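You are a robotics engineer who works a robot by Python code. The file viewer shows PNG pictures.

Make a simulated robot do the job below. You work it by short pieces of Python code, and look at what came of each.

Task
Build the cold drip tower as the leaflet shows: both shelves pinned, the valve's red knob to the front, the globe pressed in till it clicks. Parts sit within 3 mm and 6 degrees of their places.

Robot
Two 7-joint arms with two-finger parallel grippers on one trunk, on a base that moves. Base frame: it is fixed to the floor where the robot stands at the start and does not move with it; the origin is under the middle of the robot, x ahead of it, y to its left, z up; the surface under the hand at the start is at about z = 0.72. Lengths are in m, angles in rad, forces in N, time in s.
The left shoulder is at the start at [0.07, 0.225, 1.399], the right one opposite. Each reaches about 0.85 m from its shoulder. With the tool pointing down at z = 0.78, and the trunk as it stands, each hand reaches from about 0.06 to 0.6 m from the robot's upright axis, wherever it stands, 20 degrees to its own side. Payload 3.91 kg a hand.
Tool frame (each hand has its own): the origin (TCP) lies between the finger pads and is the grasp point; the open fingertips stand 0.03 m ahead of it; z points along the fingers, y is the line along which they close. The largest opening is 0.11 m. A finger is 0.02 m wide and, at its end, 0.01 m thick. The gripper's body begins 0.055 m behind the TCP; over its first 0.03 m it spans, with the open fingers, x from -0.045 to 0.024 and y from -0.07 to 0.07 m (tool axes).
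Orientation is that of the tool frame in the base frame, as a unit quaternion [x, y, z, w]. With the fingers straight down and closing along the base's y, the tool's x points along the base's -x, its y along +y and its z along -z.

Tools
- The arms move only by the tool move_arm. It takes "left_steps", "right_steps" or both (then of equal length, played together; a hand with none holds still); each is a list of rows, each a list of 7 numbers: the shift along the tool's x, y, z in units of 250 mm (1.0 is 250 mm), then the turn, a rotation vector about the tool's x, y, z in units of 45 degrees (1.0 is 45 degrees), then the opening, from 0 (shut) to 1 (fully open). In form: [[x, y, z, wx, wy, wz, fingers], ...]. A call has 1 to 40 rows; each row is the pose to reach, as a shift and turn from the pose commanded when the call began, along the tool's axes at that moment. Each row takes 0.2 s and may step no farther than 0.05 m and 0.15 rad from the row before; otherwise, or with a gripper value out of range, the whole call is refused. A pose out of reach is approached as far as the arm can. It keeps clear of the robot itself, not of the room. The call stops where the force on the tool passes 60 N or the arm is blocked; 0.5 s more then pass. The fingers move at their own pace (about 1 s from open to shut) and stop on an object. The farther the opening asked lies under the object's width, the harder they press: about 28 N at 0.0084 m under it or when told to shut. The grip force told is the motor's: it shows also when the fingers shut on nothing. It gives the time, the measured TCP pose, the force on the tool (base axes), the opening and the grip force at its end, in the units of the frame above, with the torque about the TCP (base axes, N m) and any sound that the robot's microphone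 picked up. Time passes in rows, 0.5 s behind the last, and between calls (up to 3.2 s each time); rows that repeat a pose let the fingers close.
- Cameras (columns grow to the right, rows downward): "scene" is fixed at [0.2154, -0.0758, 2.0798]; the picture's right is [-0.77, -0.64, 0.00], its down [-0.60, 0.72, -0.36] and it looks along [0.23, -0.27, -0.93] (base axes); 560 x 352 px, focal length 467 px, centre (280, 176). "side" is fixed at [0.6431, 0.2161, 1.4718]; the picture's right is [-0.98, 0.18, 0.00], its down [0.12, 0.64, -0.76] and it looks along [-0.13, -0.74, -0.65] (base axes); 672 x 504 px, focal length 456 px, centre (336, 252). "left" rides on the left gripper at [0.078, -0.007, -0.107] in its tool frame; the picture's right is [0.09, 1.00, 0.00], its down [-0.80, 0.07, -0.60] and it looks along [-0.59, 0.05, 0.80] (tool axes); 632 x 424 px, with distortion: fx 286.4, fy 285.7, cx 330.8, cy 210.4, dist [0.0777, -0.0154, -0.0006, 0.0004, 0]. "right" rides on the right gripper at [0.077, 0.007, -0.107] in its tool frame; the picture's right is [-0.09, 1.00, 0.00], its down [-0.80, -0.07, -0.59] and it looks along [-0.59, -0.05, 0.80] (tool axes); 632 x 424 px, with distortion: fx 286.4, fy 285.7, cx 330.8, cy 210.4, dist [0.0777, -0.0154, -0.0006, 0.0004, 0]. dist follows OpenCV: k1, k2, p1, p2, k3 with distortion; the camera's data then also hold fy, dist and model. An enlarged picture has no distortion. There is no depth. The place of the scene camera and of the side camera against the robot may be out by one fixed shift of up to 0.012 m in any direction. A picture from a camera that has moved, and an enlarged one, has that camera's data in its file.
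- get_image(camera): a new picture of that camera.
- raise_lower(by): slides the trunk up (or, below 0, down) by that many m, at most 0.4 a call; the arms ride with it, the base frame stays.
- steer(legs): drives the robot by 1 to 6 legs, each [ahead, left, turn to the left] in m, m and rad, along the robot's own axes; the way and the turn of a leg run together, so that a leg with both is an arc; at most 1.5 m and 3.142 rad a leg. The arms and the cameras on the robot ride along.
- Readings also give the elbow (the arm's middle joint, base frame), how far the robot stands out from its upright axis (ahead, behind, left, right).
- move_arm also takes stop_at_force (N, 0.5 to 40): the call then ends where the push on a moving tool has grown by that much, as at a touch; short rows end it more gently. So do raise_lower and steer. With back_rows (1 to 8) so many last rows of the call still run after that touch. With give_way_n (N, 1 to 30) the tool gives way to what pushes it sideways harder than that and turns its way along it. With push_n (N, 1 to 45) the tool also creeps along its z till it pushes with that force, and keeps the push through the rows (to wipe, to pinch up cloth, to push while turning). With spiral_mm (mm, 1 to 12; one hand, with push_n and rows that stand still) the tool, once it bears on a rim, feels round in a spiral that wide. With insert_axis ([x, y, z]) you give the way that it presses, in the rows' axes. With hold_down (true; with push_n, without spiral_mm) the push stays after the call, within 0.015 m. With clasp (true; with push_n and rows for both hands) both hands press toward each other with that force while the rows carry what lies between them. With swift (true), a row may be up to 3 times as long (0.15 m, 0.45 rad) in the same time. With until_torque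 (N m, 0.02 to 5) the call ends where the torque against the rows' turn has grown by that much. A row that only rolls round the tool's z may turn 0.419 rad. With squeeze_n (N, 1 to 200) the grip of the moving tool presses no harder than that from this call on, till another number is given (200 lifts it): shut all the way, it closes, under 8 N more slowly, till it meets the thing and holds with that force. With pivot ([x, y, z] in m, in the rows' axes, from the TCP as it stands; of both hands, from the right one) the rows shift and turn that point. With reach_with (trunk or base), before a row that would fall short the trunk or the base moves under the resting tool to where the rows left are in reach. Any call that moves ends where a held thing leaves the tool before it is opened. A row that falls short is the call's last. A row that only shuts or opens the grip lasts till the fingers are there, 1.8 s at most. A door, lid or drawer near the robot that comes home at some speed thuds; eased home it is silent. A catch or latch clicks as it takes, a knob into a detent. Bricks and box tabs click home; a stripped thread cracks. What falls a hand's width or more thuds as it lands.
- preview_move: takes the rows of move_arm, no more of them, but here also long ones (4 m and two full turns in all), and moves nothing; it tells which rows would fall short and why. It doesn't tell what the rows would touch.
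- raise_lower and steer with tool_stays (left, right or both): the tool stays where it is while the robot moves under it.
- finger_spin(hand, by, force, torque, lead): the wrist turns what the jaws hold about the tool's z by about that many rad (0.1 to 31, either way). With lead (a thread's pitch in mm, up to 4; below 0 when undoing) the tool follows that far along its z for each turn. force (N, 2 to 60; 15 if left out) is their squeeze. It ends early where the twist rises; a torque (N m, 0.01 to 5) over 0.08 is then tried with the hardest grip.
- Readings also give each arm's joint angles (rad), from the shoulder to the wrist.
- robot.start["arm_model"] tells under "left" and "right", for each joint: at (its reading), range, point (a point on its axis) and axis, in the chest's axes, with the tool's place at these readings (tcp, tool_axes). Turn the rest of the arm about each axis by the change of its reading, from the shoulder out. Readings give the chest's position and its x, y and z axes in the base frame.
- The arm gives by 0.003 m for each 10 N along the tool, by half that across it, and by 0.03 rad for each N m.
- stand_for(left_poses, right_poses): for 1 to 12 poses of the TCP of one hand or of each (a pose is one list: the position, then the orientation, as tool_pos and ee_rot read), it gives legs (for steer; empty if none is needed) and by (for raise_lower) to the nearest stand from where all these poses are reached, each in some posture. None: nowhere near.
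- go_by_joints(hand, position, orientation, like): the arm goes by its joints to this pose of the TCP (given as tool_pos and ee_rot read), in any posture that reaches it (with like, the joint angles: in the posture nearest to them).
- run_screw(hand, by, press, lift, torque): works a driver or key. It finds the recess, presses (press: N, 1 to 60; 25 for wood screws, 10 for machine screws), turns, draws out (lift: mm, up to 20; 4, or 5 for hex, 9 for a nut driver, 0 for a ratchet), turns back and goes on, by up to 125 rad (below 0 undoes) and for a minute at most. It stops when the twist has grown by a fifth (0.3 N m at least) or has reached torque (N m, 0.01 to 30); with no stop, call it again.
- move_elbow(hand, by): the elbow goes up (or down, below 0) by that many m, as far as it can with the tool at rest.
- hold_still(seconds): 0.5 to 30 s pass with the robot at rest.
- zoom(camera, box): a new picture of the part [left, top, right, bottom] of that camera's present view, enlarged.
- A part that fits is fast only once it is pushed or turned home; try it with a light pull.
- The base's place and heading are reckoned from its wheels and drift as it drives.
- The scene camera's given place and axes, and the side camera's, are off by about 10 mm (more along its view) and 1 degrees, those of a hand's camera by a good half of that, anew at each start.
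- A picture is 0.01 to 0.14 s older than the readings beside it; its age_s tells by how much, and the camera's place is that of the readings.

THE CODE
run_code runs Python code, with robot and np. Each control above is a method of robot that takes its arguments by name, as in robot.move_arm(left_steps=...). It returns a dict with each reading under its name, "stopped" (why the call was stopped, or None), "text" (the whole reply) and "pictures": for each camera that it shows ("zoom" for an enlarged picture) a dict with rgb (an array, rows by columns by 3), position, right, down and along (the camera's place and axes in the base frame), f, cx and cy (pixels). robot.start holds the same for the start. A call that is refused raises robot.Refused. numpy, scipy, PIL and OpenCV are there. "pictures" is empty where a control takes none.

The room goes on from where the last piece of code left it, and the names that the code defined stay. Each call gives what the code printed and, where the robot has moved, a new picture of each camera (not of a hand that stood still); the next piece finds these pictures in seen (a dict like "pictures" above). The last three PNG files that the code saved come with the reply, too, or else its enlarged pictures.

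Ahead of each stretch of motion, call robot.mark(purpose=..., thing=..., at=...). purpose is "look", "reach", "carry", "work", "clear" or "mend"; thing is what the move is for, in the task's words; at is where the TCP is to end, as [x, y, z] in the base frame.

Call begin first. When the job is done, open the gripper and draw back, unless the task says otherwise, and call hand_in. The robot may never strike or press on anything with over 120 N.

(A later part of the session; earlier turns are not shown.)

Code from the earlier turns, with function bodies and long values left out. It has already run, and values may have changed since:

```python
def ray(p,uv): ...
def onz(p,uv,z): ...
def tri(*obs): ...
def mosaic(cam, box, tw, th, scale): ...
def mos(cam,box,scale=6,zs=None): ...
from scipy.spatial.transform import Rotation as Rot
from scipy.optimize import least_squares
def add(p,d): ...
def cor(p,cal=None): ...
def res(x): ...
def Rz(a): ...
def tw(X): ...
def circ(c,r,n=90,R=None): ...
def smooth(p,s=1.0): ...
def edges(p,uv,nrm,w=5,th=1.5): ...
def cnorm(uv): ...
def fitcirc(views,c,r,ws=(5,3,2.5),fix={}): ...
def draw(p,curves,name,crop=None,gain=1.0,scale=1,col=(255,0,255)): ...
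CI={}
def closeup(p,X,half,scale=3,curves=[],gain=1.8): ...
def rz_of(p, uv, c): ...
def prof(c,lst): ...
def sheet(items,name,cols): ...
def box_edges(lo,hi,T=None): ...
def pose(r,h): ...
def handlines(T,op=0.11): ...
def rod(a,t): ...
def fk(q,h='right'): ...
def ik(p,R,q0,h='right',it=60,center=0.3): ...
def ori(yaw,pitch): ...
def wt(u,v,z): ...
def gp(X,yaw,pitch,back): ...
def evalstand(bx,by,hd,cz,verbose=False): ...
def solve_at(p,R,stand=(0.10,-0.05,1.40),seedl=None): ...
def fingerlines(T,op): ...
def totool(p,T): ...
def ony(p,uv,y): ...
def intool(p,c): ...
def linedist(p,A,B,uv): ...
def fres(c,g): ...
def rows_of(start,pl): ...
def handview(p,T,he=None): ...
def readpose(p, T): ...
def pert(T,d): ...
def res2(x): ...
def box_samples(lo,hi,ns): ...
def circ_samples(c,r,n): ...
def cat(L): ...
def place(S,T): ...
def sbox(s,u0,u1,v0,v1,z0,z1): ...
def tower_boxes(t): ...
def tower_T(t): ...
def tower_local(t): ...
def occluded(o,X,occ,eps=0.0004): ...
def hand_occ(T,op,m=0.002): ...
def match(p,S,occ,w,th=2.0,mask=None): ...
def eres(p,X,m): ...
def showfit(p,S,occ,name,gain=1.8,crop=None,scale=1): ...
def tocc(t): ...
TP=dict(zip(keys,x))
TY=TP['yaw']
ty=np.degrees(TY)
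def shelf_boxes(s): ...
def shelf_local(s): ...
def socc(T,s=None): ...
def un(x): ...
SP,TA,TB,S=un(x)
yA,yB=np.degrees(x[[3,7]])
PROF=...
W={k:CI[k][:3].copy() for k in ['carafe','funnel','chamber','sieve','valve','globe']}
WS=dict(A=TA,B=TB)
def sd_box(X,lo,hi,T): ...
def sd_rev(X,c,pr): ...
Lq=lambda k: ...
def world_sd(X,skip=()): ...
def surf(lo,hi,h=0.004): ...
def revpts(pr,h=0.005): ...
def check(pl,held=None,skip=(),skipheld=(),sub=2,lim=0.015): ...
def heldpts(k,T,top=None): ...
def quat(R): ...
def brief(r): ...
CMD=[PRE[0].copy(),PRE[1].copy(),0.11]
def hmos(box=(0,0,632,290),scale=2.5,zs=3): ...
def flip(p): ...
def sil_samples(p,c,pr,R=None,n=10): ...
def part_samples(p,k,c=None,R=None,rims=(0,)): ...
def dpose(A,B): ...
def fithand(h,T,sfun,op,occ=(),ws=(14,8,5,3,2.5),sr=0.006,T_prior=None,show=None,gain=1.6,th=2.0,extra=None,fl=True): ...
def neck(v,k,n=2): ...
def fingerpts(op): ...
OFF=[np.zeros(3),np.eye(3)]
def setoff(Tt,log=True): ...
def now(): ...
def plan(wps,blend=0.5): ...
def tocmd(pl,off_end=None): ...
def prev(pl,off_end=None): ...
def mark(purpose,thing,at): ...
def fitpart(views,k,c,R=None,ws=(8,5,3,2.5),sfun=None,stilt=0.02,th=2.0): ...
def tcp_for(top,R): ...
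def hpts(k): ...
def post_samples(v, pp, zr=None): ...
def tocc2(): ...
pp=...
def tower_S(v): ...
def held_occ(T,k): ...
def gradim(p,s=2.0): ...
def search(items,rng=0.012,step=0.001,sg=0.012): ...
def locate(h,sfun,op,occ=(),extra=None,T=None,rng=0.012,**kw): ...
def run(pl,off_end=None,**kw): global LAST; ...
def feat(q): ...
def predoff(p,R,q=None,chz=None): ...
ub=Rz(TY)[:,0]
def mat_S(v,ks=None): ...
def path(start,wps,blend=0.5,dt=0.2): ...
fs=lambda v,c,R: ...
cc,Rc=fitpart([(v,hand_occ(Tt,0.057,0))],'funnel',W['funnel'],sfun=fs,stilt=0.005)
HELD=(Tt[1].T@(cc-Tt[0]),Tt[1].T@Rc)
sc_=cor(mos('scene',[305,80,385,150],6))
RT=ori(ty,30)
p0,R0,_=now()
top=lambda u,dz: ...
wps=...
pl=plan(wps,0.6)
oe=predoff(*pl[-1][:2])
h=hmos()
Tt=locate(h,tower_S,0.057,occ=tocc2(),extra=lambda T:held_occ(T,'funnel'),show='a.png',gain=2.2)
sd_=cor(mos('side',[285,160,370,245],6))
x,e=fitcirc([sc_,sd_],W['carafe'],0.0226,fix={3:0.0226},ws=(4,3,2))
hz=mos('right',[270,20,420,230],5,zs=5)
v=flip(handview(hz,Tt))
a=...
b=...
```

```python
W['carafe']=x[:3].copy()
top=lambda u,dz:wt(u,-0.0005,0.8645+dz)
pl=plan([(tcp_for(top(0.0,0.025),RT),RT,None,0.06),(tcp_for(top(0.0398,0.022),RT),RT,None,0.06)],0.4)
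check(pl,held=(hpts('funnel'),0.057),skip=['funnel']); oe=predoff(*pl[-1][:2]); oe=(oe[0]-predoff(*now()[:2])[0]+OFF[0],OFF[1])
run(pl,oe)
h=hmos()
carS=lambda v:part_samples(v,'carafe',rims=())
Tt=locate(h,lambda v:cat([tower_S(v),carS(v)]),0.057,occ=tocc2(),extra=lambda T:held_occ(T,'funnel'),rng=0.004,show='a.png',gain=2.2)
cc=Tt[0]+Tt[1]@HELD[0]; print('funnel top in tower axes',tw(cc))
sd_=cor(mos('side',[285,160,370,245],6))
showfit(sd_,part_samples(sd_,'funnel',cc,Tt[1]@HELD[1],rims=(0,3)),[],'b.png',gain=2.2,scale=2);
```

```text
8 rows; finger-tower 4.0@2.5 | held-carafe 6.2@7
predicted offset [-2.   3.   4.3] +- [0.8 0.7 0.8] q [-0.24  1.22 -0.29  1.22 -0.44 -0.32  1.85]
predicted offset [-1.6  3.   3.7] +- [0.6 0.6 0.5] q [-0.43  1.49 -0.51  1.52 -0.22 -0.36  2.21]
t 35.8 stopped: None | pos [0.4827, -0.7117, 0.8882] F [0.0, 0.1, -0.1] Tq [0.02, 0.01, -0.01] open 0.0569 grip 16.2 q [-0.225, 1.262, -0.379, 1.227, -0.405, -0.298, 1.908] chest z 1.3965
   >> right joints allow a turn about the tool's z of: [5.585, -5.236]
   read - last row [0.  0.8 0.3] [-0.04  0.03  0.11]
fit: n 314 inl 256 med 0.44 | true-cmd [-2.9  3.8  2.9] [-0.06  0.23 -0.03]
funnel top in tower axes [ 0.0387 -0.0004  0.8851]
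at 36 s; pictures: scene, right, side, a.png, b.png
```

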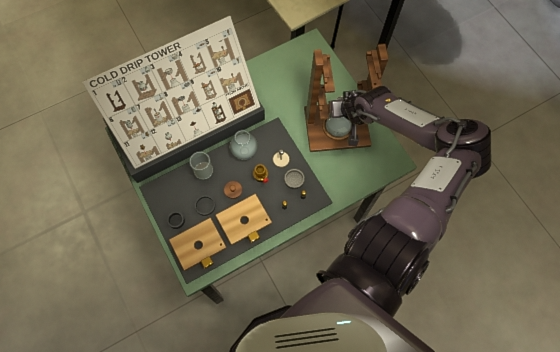

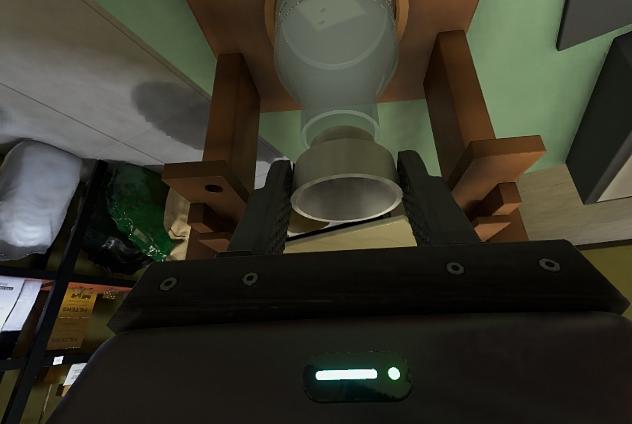

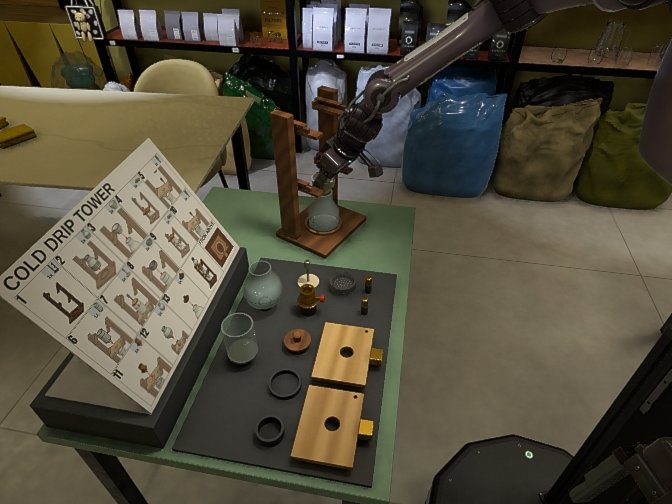

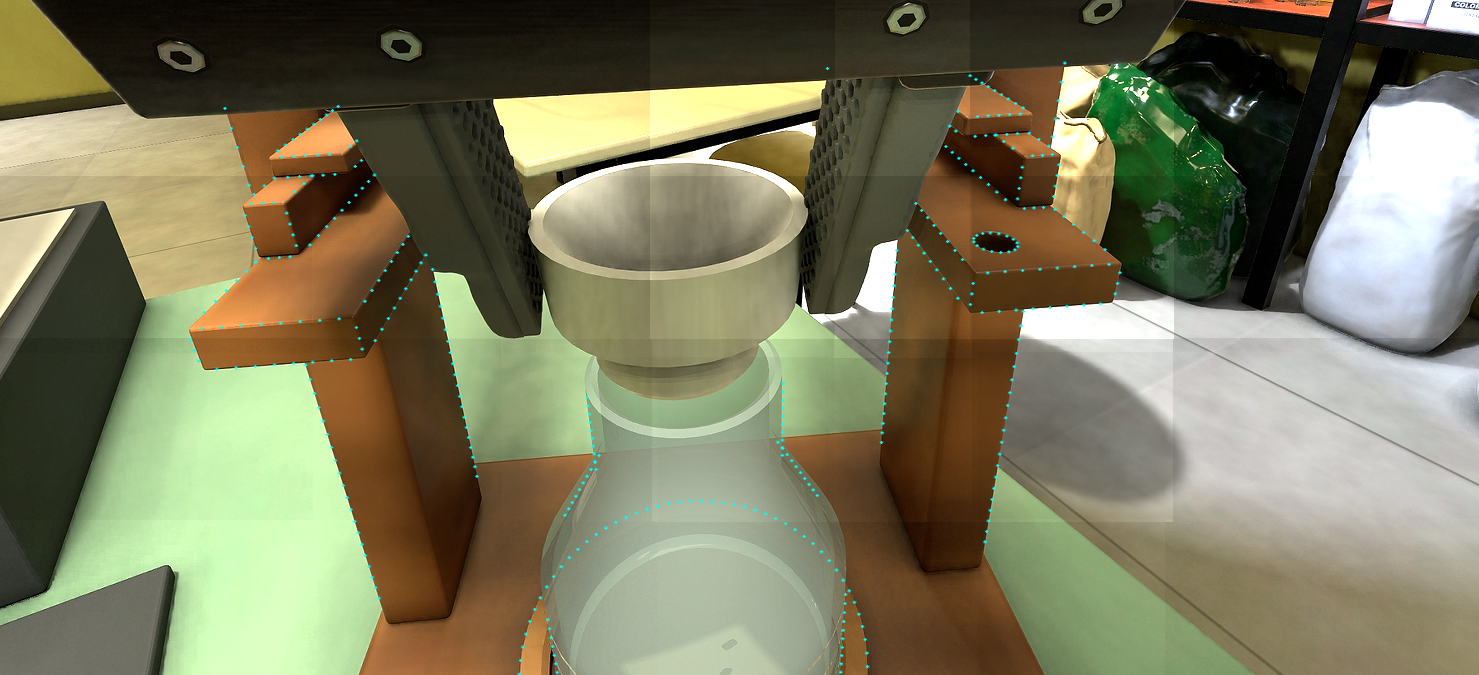

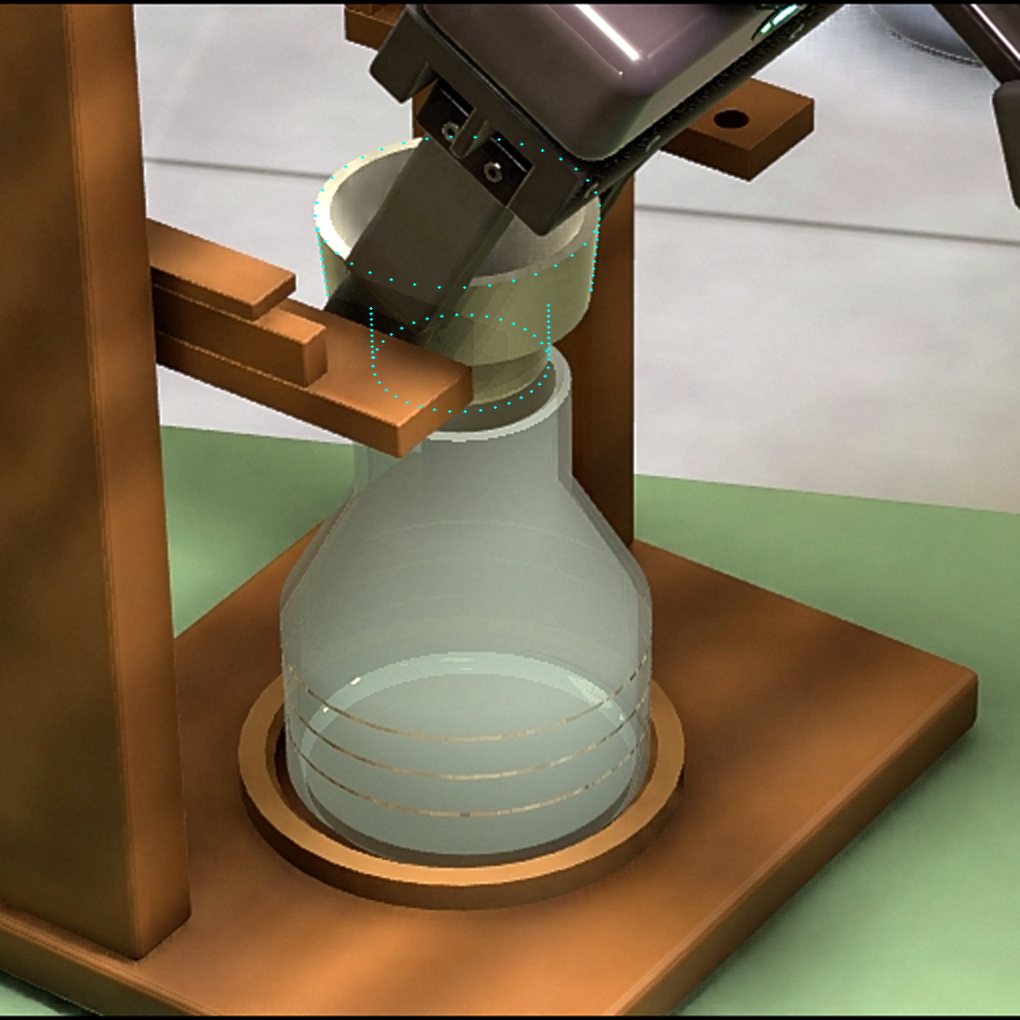

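```python
setoff(Tt); VIEWS=[(h,Tt,0.057,held_occ(Tt,'funnel'))]
top=lambda u,dz:wt(u,-0.0007,0.8645+dz)
pl=plan([(tcp_for(top(0.0398,0.018),RT),RT,None,0.02),(tcp_for(top(0.0398,-0.004),RT),RT,None,0.015)],0.3)
run(pl,stop_at_force=3)
h=hmos()
Tt=locate(h,lambda v:cat([tower_S(v),carS(v)]),0.057,occ=tocc2(),extra=lambda T:held_occ(T,'funnel'),rng=0.003,show='a.png',gain=2.2)
cc=Tt[0]+Tt[1]@HELD[0]; print('funnel top in tower axes',tw(cc))
```

```text
t 38.4 stopped: stopped in row 10 (right hand): the force on the tool changed by as much as was asked; the commanded pose now lies on the row's line, as far along as the tool got | pos [0.4839, -0.7131, 0.8648] F [-0.5, 0.0, 1.9] Tq [-0.06, 0.03, 0.0] open 0.0569 grip 15.4 q [-0.15, 1.178, -0.41, 1.134, -0.387, -0.29, 1.822] chest z 1.3965
   >> right joints allow a turn about the tool's z of: [5.585, -5.236]
   >> stopped in row 10 (right hand): the force on the tool changed by as much as was asked; the commanded pose now lies on the row's line, as far along as the tool got
   read - last row [0.7 0.4 1.5] [ 0.05  0.07 -0.09]
fit: n 217 inl 184 med 0.31 | true-cmd [-0.8  4.1  4.6] [ 0.19  0.1  -0.06]
funnel top in tower axes [0.041  0.001  0.8637]
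at 38 s; pictures: scene, right, side, a.png
```

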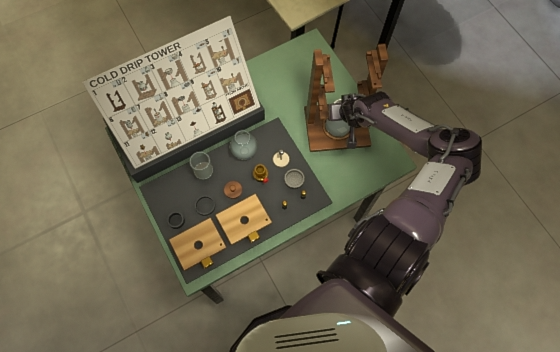

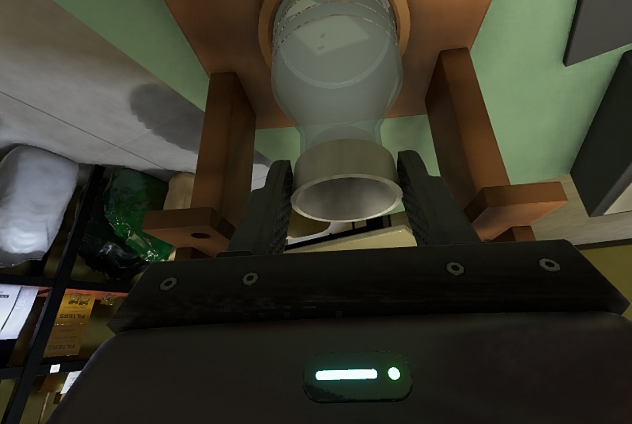

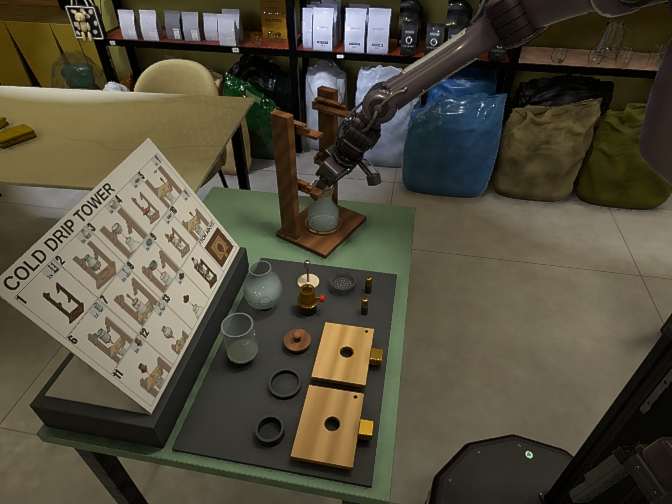

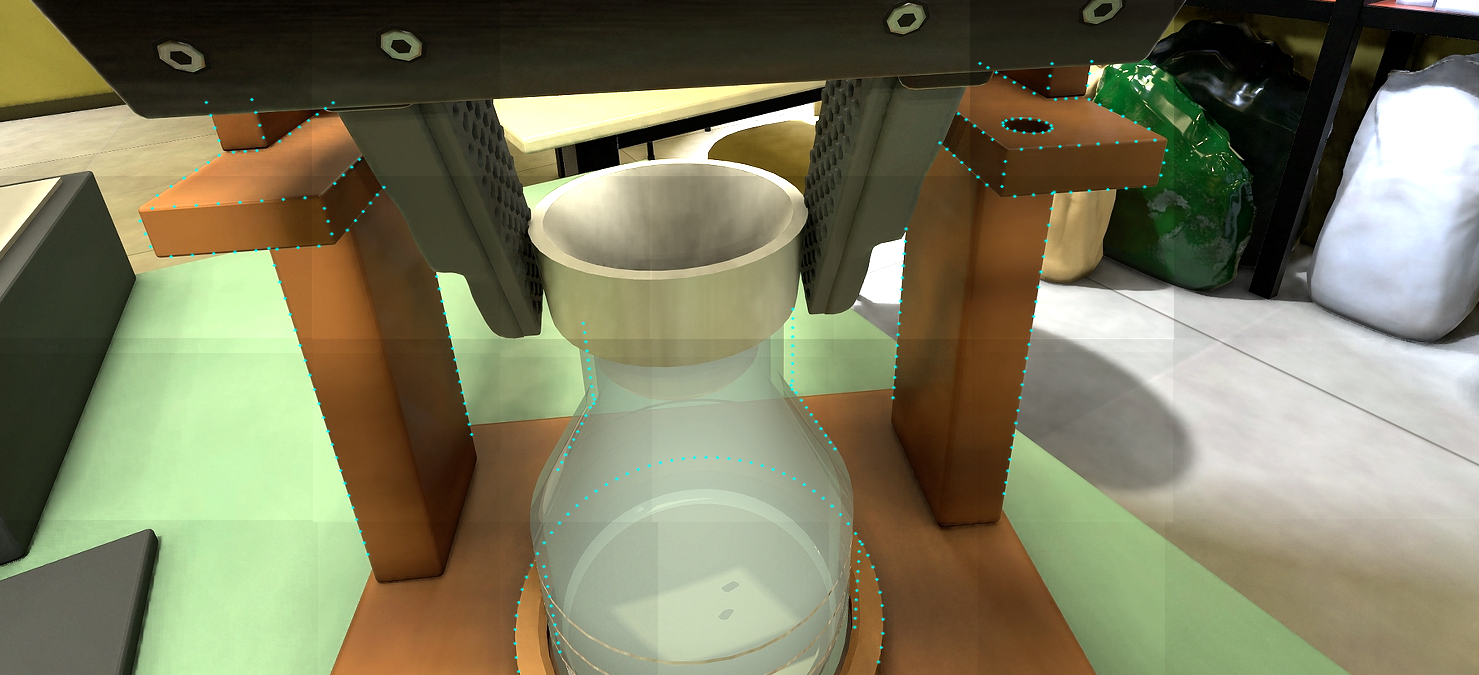

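```python
setoff(Tt); VIEWS.append((h,Tt,0.057,held_occ(Tt,'funnel')))
W['funnel']=cc.copy(); W['carafe']=wt(0.040,-0.0003,0.8442)
p0,R0,_=now(); vb=Rz(TY)[:,1]
pb=p0-0.06*ub+[0,0,0.022]-0.0007*vb
pl0=[(p0,R0,0.0612)]+path((p0,R0,0.0612),[(pb,R0,None,0.07)],0.3)
check(pl0)
def handle_c(T): return T[0]+T[1]@np.array([-SP['df']-0.012,0,-0.0035])
G=gp(handle_c(WS['A']),yA,40,0.0265); PRE=(G[0]-0.03*G[1][:,2]+[0,0,0.02],G[1])
check([(*PRE,0.045),(*G,0.045),(*G,0.027)],sub=1)
pl1=path((pb,R0,0.0612),[([0.40,-0.55,0.89],ori(-38,33),0.045,0.2),([0.40,-0.33,0.85],ori(-24,39),None,0.22),(PRE[0],PRE[1],None,0.15)],0.6)
check(pl1,lim=0.03); oe=predoff(*PRE); print(robot.preview_move(right_steps=rows_of(CMD,tocmd(pl0+pl1)))['text'])
```

```text
8 rows; finger-tower 1.7@0 | finger-funnel 2.0@1 | finger-carafe 6.7@0
3 rows; finger-shelfA -0.0@2 | finger-table 9.4@1
14 rows; finger-tower 17.3@0 | finger-shelfA 28.9@13
predicted offset [-1.9 -1.8  4.6] +- [1.8 1.8 1.8] q [-0.14  0.66 -1.12  1.65  0.85 -0.8   0.9 ]
every row is in reach
at 38 s; pictures: scene, side
```

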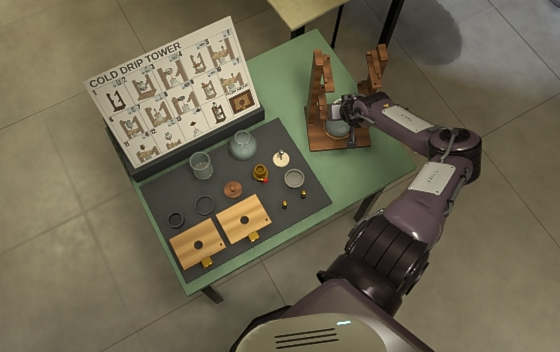

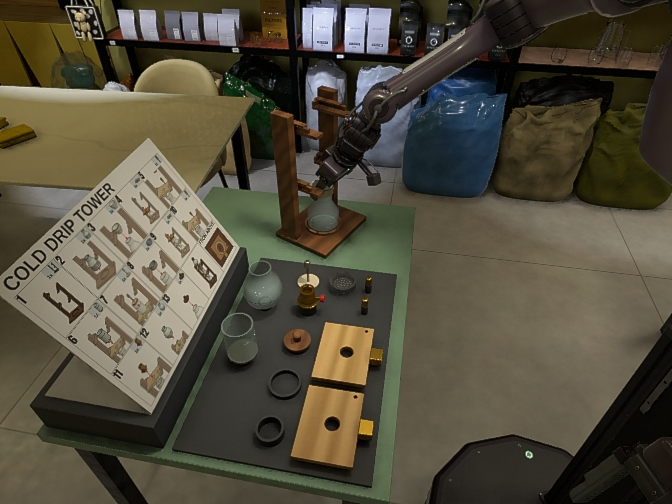

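```python
mark('clear','funnel',pb)
run(pl0)
mark('reach','lower shelf',G[0])
run(pl1,oe)
h=hmos()
shS=lambda v:cat([place(shelf_local(SP),WS[k]) for k in WS])
Tt=locate(h,shS,0.045,occ=socc(WS['A'])+socc(WS['B']),show='a.png',gain=1.2)
sd_=cor(mos('side',[285,160,370,245],6)); sc_=cor(mos('scene',[305,80,385,150],6))
x,e=fitcirc([sc_,sd_],W['funnel'],0.0285,fix={3:0.0285},ws=(4,3,2)); print('funnel rim',tw(x[:3]),e); W['funnel']=x[:3].copy()
sheet([showfit(sd_,cat([part_samples(sd_,'funnel'),part_samples(sd_,'carafe',rims=()),tower_S(sd_)]),tocc2(),None,gain=2,scale=1.6),showfit(sc_,cat([part_samples(sc_,'funnel'),tower_S(sc_)]),tocc2(),None,gain=1.3,scale=1.6)],'b.png',2)
```

```text
t 40.6 stopped: None | pos [0.4403, -0.6689, 0.8863] F [0.2, -0.4, 1.0] Tq [-0.01, 0.0, 0.01] open 0.0608 grip 0.2 q [-0.532, 1.408, -0.339, 1.471, -0.241, -0.358, 2.119] chest z 1.3965
   >> right joints allow a turn about the tool's z of: [5.76, -5.236]
   read - last row [-0.   2.6 -0.5] [ 0.22 -0.    0.07]
t 44.4 stopped: None | pos [0.432, -0.2641, 0.8097] F [0.3, 0.0, 0.0] Tq [0.02, 0.0, -0.03] open 0.0445 grip 0.1 q [-0.223, 0.6, -0.997, 1.637, 0.833, -0.744, 0.819] chest z 1.397
   >> right joints allow a turn about the tool's z of: [2.967, -5.934]
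   read - last row [ 1.   0.3 -0.5] [ 0.17  0.37 -0.02]
fit: n 369 inl 362 med 0.25 | true-cmd [ 0.3 -2.1  4.8] [ 0.17  0.47 -0.14]
funnel rim [0.04   0.0002 0.864 ] 0.2138577725376301
at 44 s; pictures: scene, right, side, a.png, b.png
```

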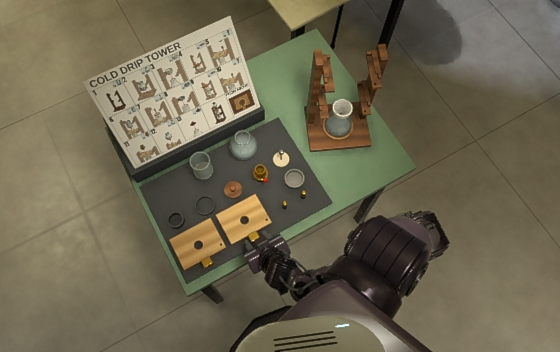

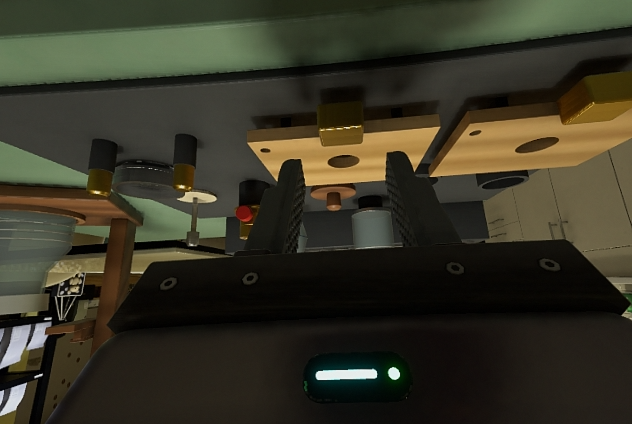

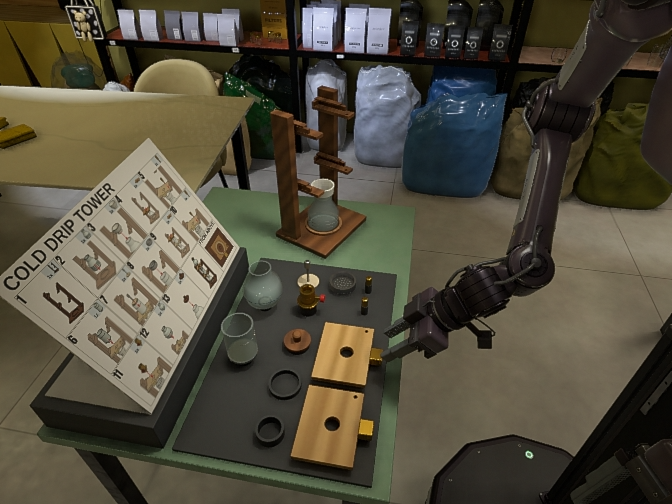

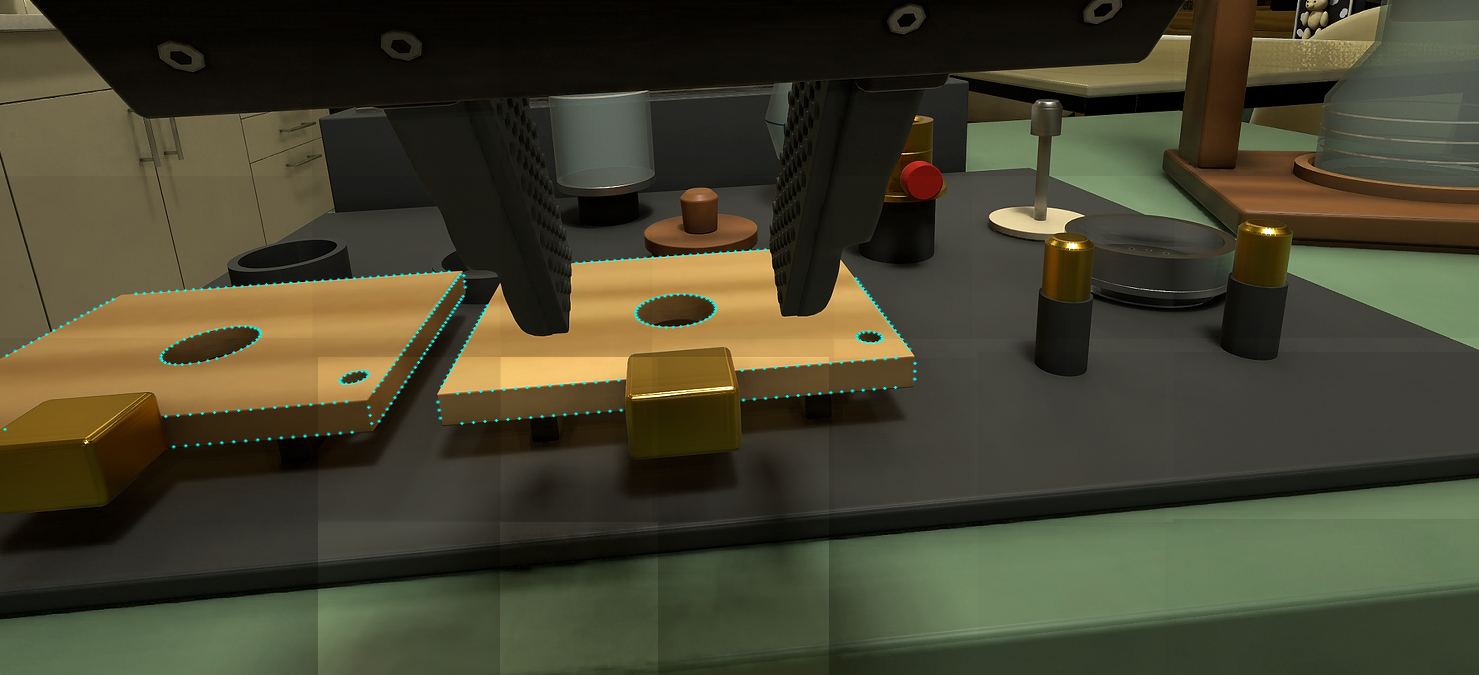

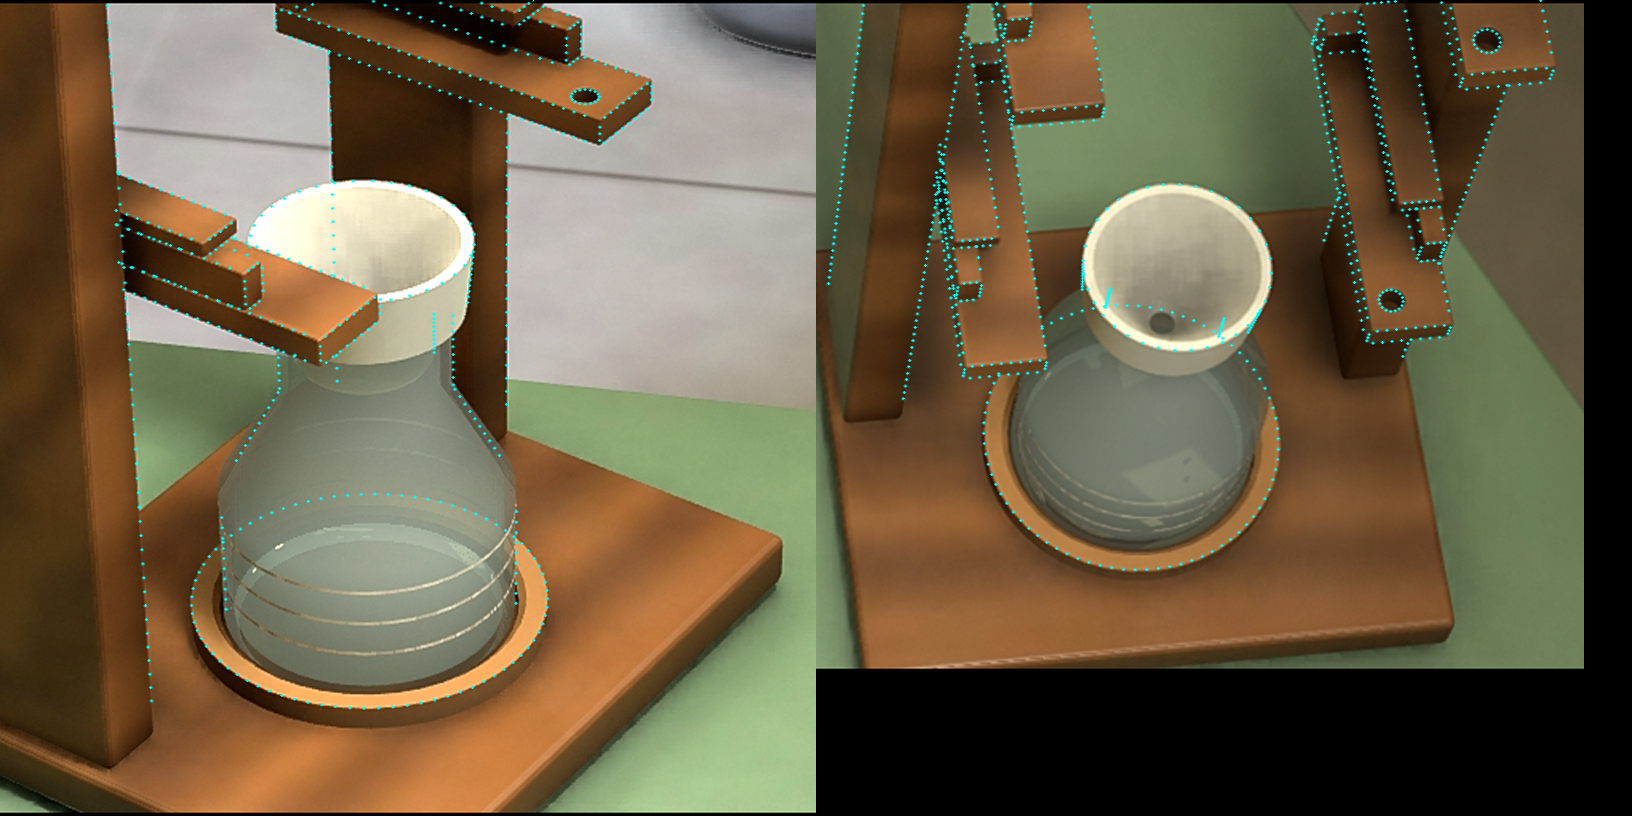

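```python
setoff(Tt)
def softR(k=0.5): return (OFF[0].copy(),Rot.from_rotvec(k*Rot.from_matrix(OFF[1]).as_rotvec()).as_matrix())
pl=plan([(G[0]-0.012*G[1][:,2]+[0,0,0.003],G[1],None,0.07),(G[0],G[1],None,0.04)],0.4); check(pl)
run(pl+[(G[0],G[1],0.0)],softR(),squeeze_n=200)
h=hmos()
Tt=locate(h,lambda v:cat([place(shelf_local(SP),WS['B']),part_samples(v,'pin1',rims=()),part_samples(v,'pin2',rims=()),post_samples(v,pp)]),0.027,occ=socc(WS['A'])+socc(WS['B']),rng=0.003)
def fitshelf(views,T,ws=(6,4,3,2.5),sp=0.005,sr=0.03):
    d=np.zeros(6); L=shelf_local(SP)
    for w in ws:
        Tn=pert(T,d); M=[match(v,place(L,Tn),o+socc(Tn),w) for v,o in views]
        def f(d):
            X=place(L,pert(T,d))[0]; return np.concatenate([eres(v,X,m) for (v,o),m in zip(views,M)]+[d[:3]/sp,d[3:]/sr])
        s=least_squares(f,d,loss='cauchy',f_scale=max(0.7,w/4),x_scale=0.001); d=s.x
    r=np.abs(s.fun[:-6]); print('shelf n',len(r),'inl',int((r<1).sum()),'shift mm',np.round(d[:3]*1000,1),'turn deg',np.round(np.degrees(d[3:]),2))
    return pert(T,d)
v=flip(handview(h,Tt)); sd_=cor(mos('side',[300,310,400,400],6))
TS=fitshelf([(v,hand_occ(Tt,0.027)),(sd_,hand_occ(Tt,0.027))],WS['A'])
showfit(v,place(shelf_local(SP),TS),hand_occ(Tt,0.027,0)+socc(TS),'a.png',gain=1.2)
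HELD=(Tt[1].T@(TS[0]-Tt[0]),Tt[1].T@TS[1]); print(HELD[0],np.degrees(Rot.from_matrix(HELD[1]@ori(0,40)).as_rotvec()))
```

```text
7 rows; finger-shelfA 2.1@6 | finger-table 9.4@6
t 47.2 stopped: None | pos [0.4461, -0.2701, 0.7671] F [-0.5, -0.6, 1.3] Tq [0.06, 0.03, -0.01] open 0.0273 grip 27.7 q [-0.18, 0.522, -0.967, 1.436, 0.73, -0.642, 0.908] chest z 1.3971
   >> right joints allow a turn about the tool's z of: [2.793, -5.934]
   read - last row [-0.6  1.   0.1] [ 0.18 -0.01 -0.2 ]
fit: n 241 inl 230 med 0.25 | true-cmd [-2.3 -1.7  6.1] [ 0.14  0.15 -0.23]
shelf n 401 inl 390 shift mm [-0.  -0.1  0.3] turn deg [-0.18  0.01  0.2 ]
[-0.0465  0.0007  0.0624] [-0.034  -0.0021 -0.4325]
at 47 s; pictures: scene, right, side, a.png
```

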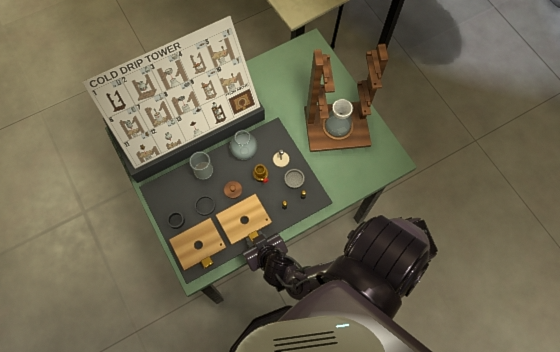

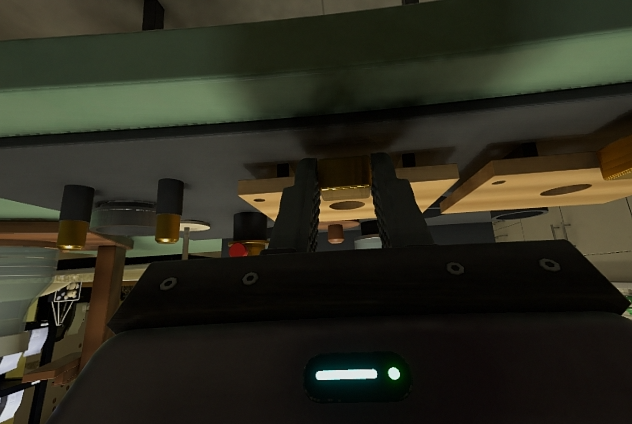

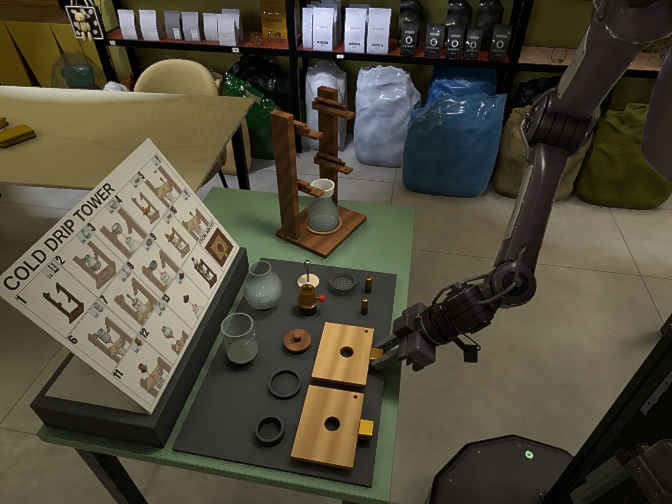

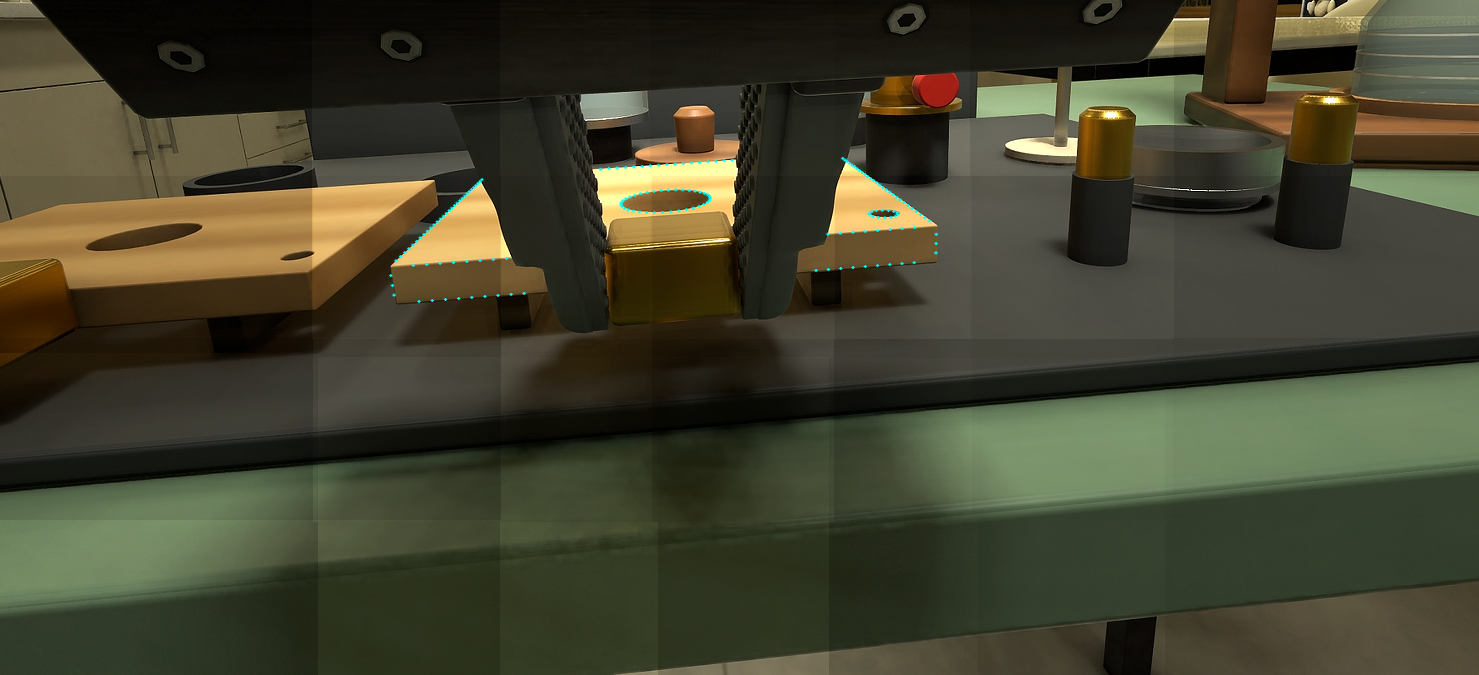

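```python
setoff(Tt)
def shelfpts(): return np.vstack([surf(*b[:2],0.005) for b in shelf_boxes(SP)])@HELD[1].T+HELD[0]
def tcp_shelf(X,Rs):
    R=Rs@HELD[1].T; return np.array(X)-R@HELD[0],R
del WS['A']
p0,R0,_=now(); zs=TP['zl']+0.009
wps=[(p0+[0,0,0.04],R0,None,0.09),(*tcp_shelf([0.47,-0.39,0.88],Rz(np.radians(-27))),None,0.2),(*tcp_shelf(wt(-0.105,0.012,zs+0.010),Rz(TY+0.03)),None,0.2),(*tcp_shelf(wt(-0.05,0,zs+0.008),Rz(TY)),None,0.09)]
pl=plan(wps,0.6); check(pl,held=(shelfpts(),0.027),lim=0.03); oe=predoff(*pl[-1][:2]); prev(pl,oe)
```

```text
17 rows; held-tower 8.0@16 | held-table 12.5@0 | finger-table 14.0@0 | held-shelfB 17.9@0 | held-ringA 19.2@0 | held-lid 19.7@0 | held-holder_lid 22.5@0
predicted offset [-0.7  2.8  3.3] +- [1.  1.  0.9] q [-0.53  1.68 -0.81  1.87  0.31 -0.7   2.24]
every row is in reach
at 47 s; pictures: scene, side
```

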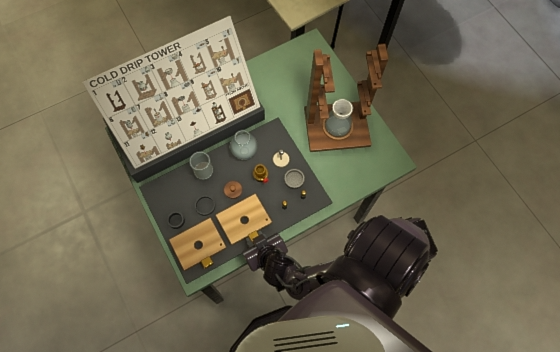

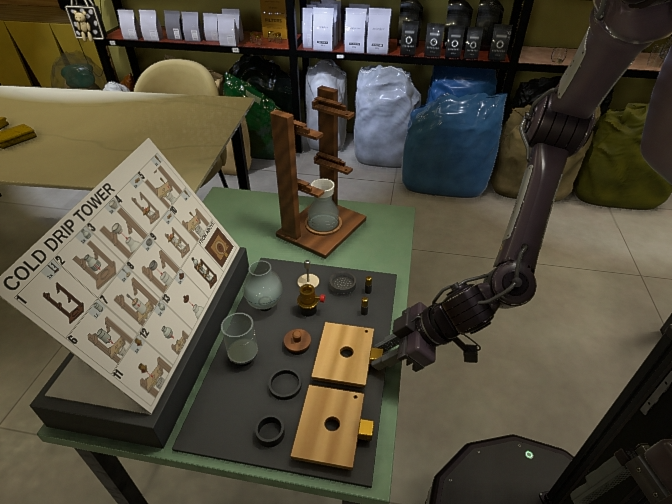

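```python
mark('carry','lower shelf',pl[-1][0])
run(pl,oe)
def shelf_at(T): return T[0]+T[1]@HELD[0],T[1]@HELD[1]
def report_shelf(TS):
    c=lambda u,v:np.round((tw(TS[0]+TS[1]@np.array([u,v,-SP['th']]))-[0,0,ZR])*1000,1)
    print('shelf bottom corners (u,v,z over rail): BL',c(SP['db'],SP['w']),'BR',c(SP['db'],-SP['w']),'FL',c(-SP['df'],SP['w']),'FR',c(-SP['df'],-SP['w']),'rot',np.round(np.degrees(Rot.from_matrix(Rz(TY).T@TS[1]).as_rotvec()),2))
ZR=TP['zl']
def look_shelf(rng=0.008,sbox_=[285,150,400,235]):
    global h,Tt,HELD,TS,sd_
    h=hmos()
    Tt=locate(h,lambda v:cat([tower_S(v),part_samples(v,'carafe',rims=()),part_samples(v,'funnel',rims=())]),0.027,occ=tocc2(),extra=lambda T:socc(shelf_at(T)),rng=rng)
    v=flip(handview(h,Tt)); sd_=cor(mos('side',sbox_,6))
    TS=fitshelf([(v,hand_occ(Tt,0.027)+tocc2()),(sd_,hand_occ(Tt,0.027)+tocc2())],shelf_at(Tt))
    S=lambda v:cat([place(shelf_local(SP),TS),tower_S(v)])
    showfit(v,S(v),hand_occ(Tt,0.027,0)+socc(TS)+tocc2(),'a.png',gain=1.5)
    showfit(sd_,S(sd_),hand_occ(Tt,0.027,0)+socc(TS)+tocc2(),'b.png',gain=1.8,scale=2)
    report_shelf(TS)
look_shelf()
```

```text
t 51.6 stopped: None | pos [0.3723, -0.6038, 0.9203] F [-0.4, 0.4, -0.9] Tq [0.07, 0.04, 0.0] open 0.0273 grip 28.3 q [-0.754, 1.728, -0.644, 1.871, 0.344, -0.707, 2.292] chest z 1.3965
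   >> right joints allow a turn about the tool's z of: [0.698, -5.411]
   read - last row [-0.2 -0.8  0.4] [0.17 0.25 0.21]
fit: n 148 inl 140 med 0.24 | true-cmd [-1.   1.6  2.4] [0.11 0.18 0.15]
shelf n 357 inl 311 shift mm [-0.5 -0.3  0.2] turn deg [ 0.12 -0.2   0.07]
shelf bottom corners (u,v,z over rail): BL [ 4.2 63.8  7. ] BR [  4.7 -66.2   6.6] FL [-93.9  63.4   7.3] FR [-93.4 -66.6   6.9] rot [0.17 0.15 0.22]
at 52 s; pictures: scene, right, side, a.png, b.png
```

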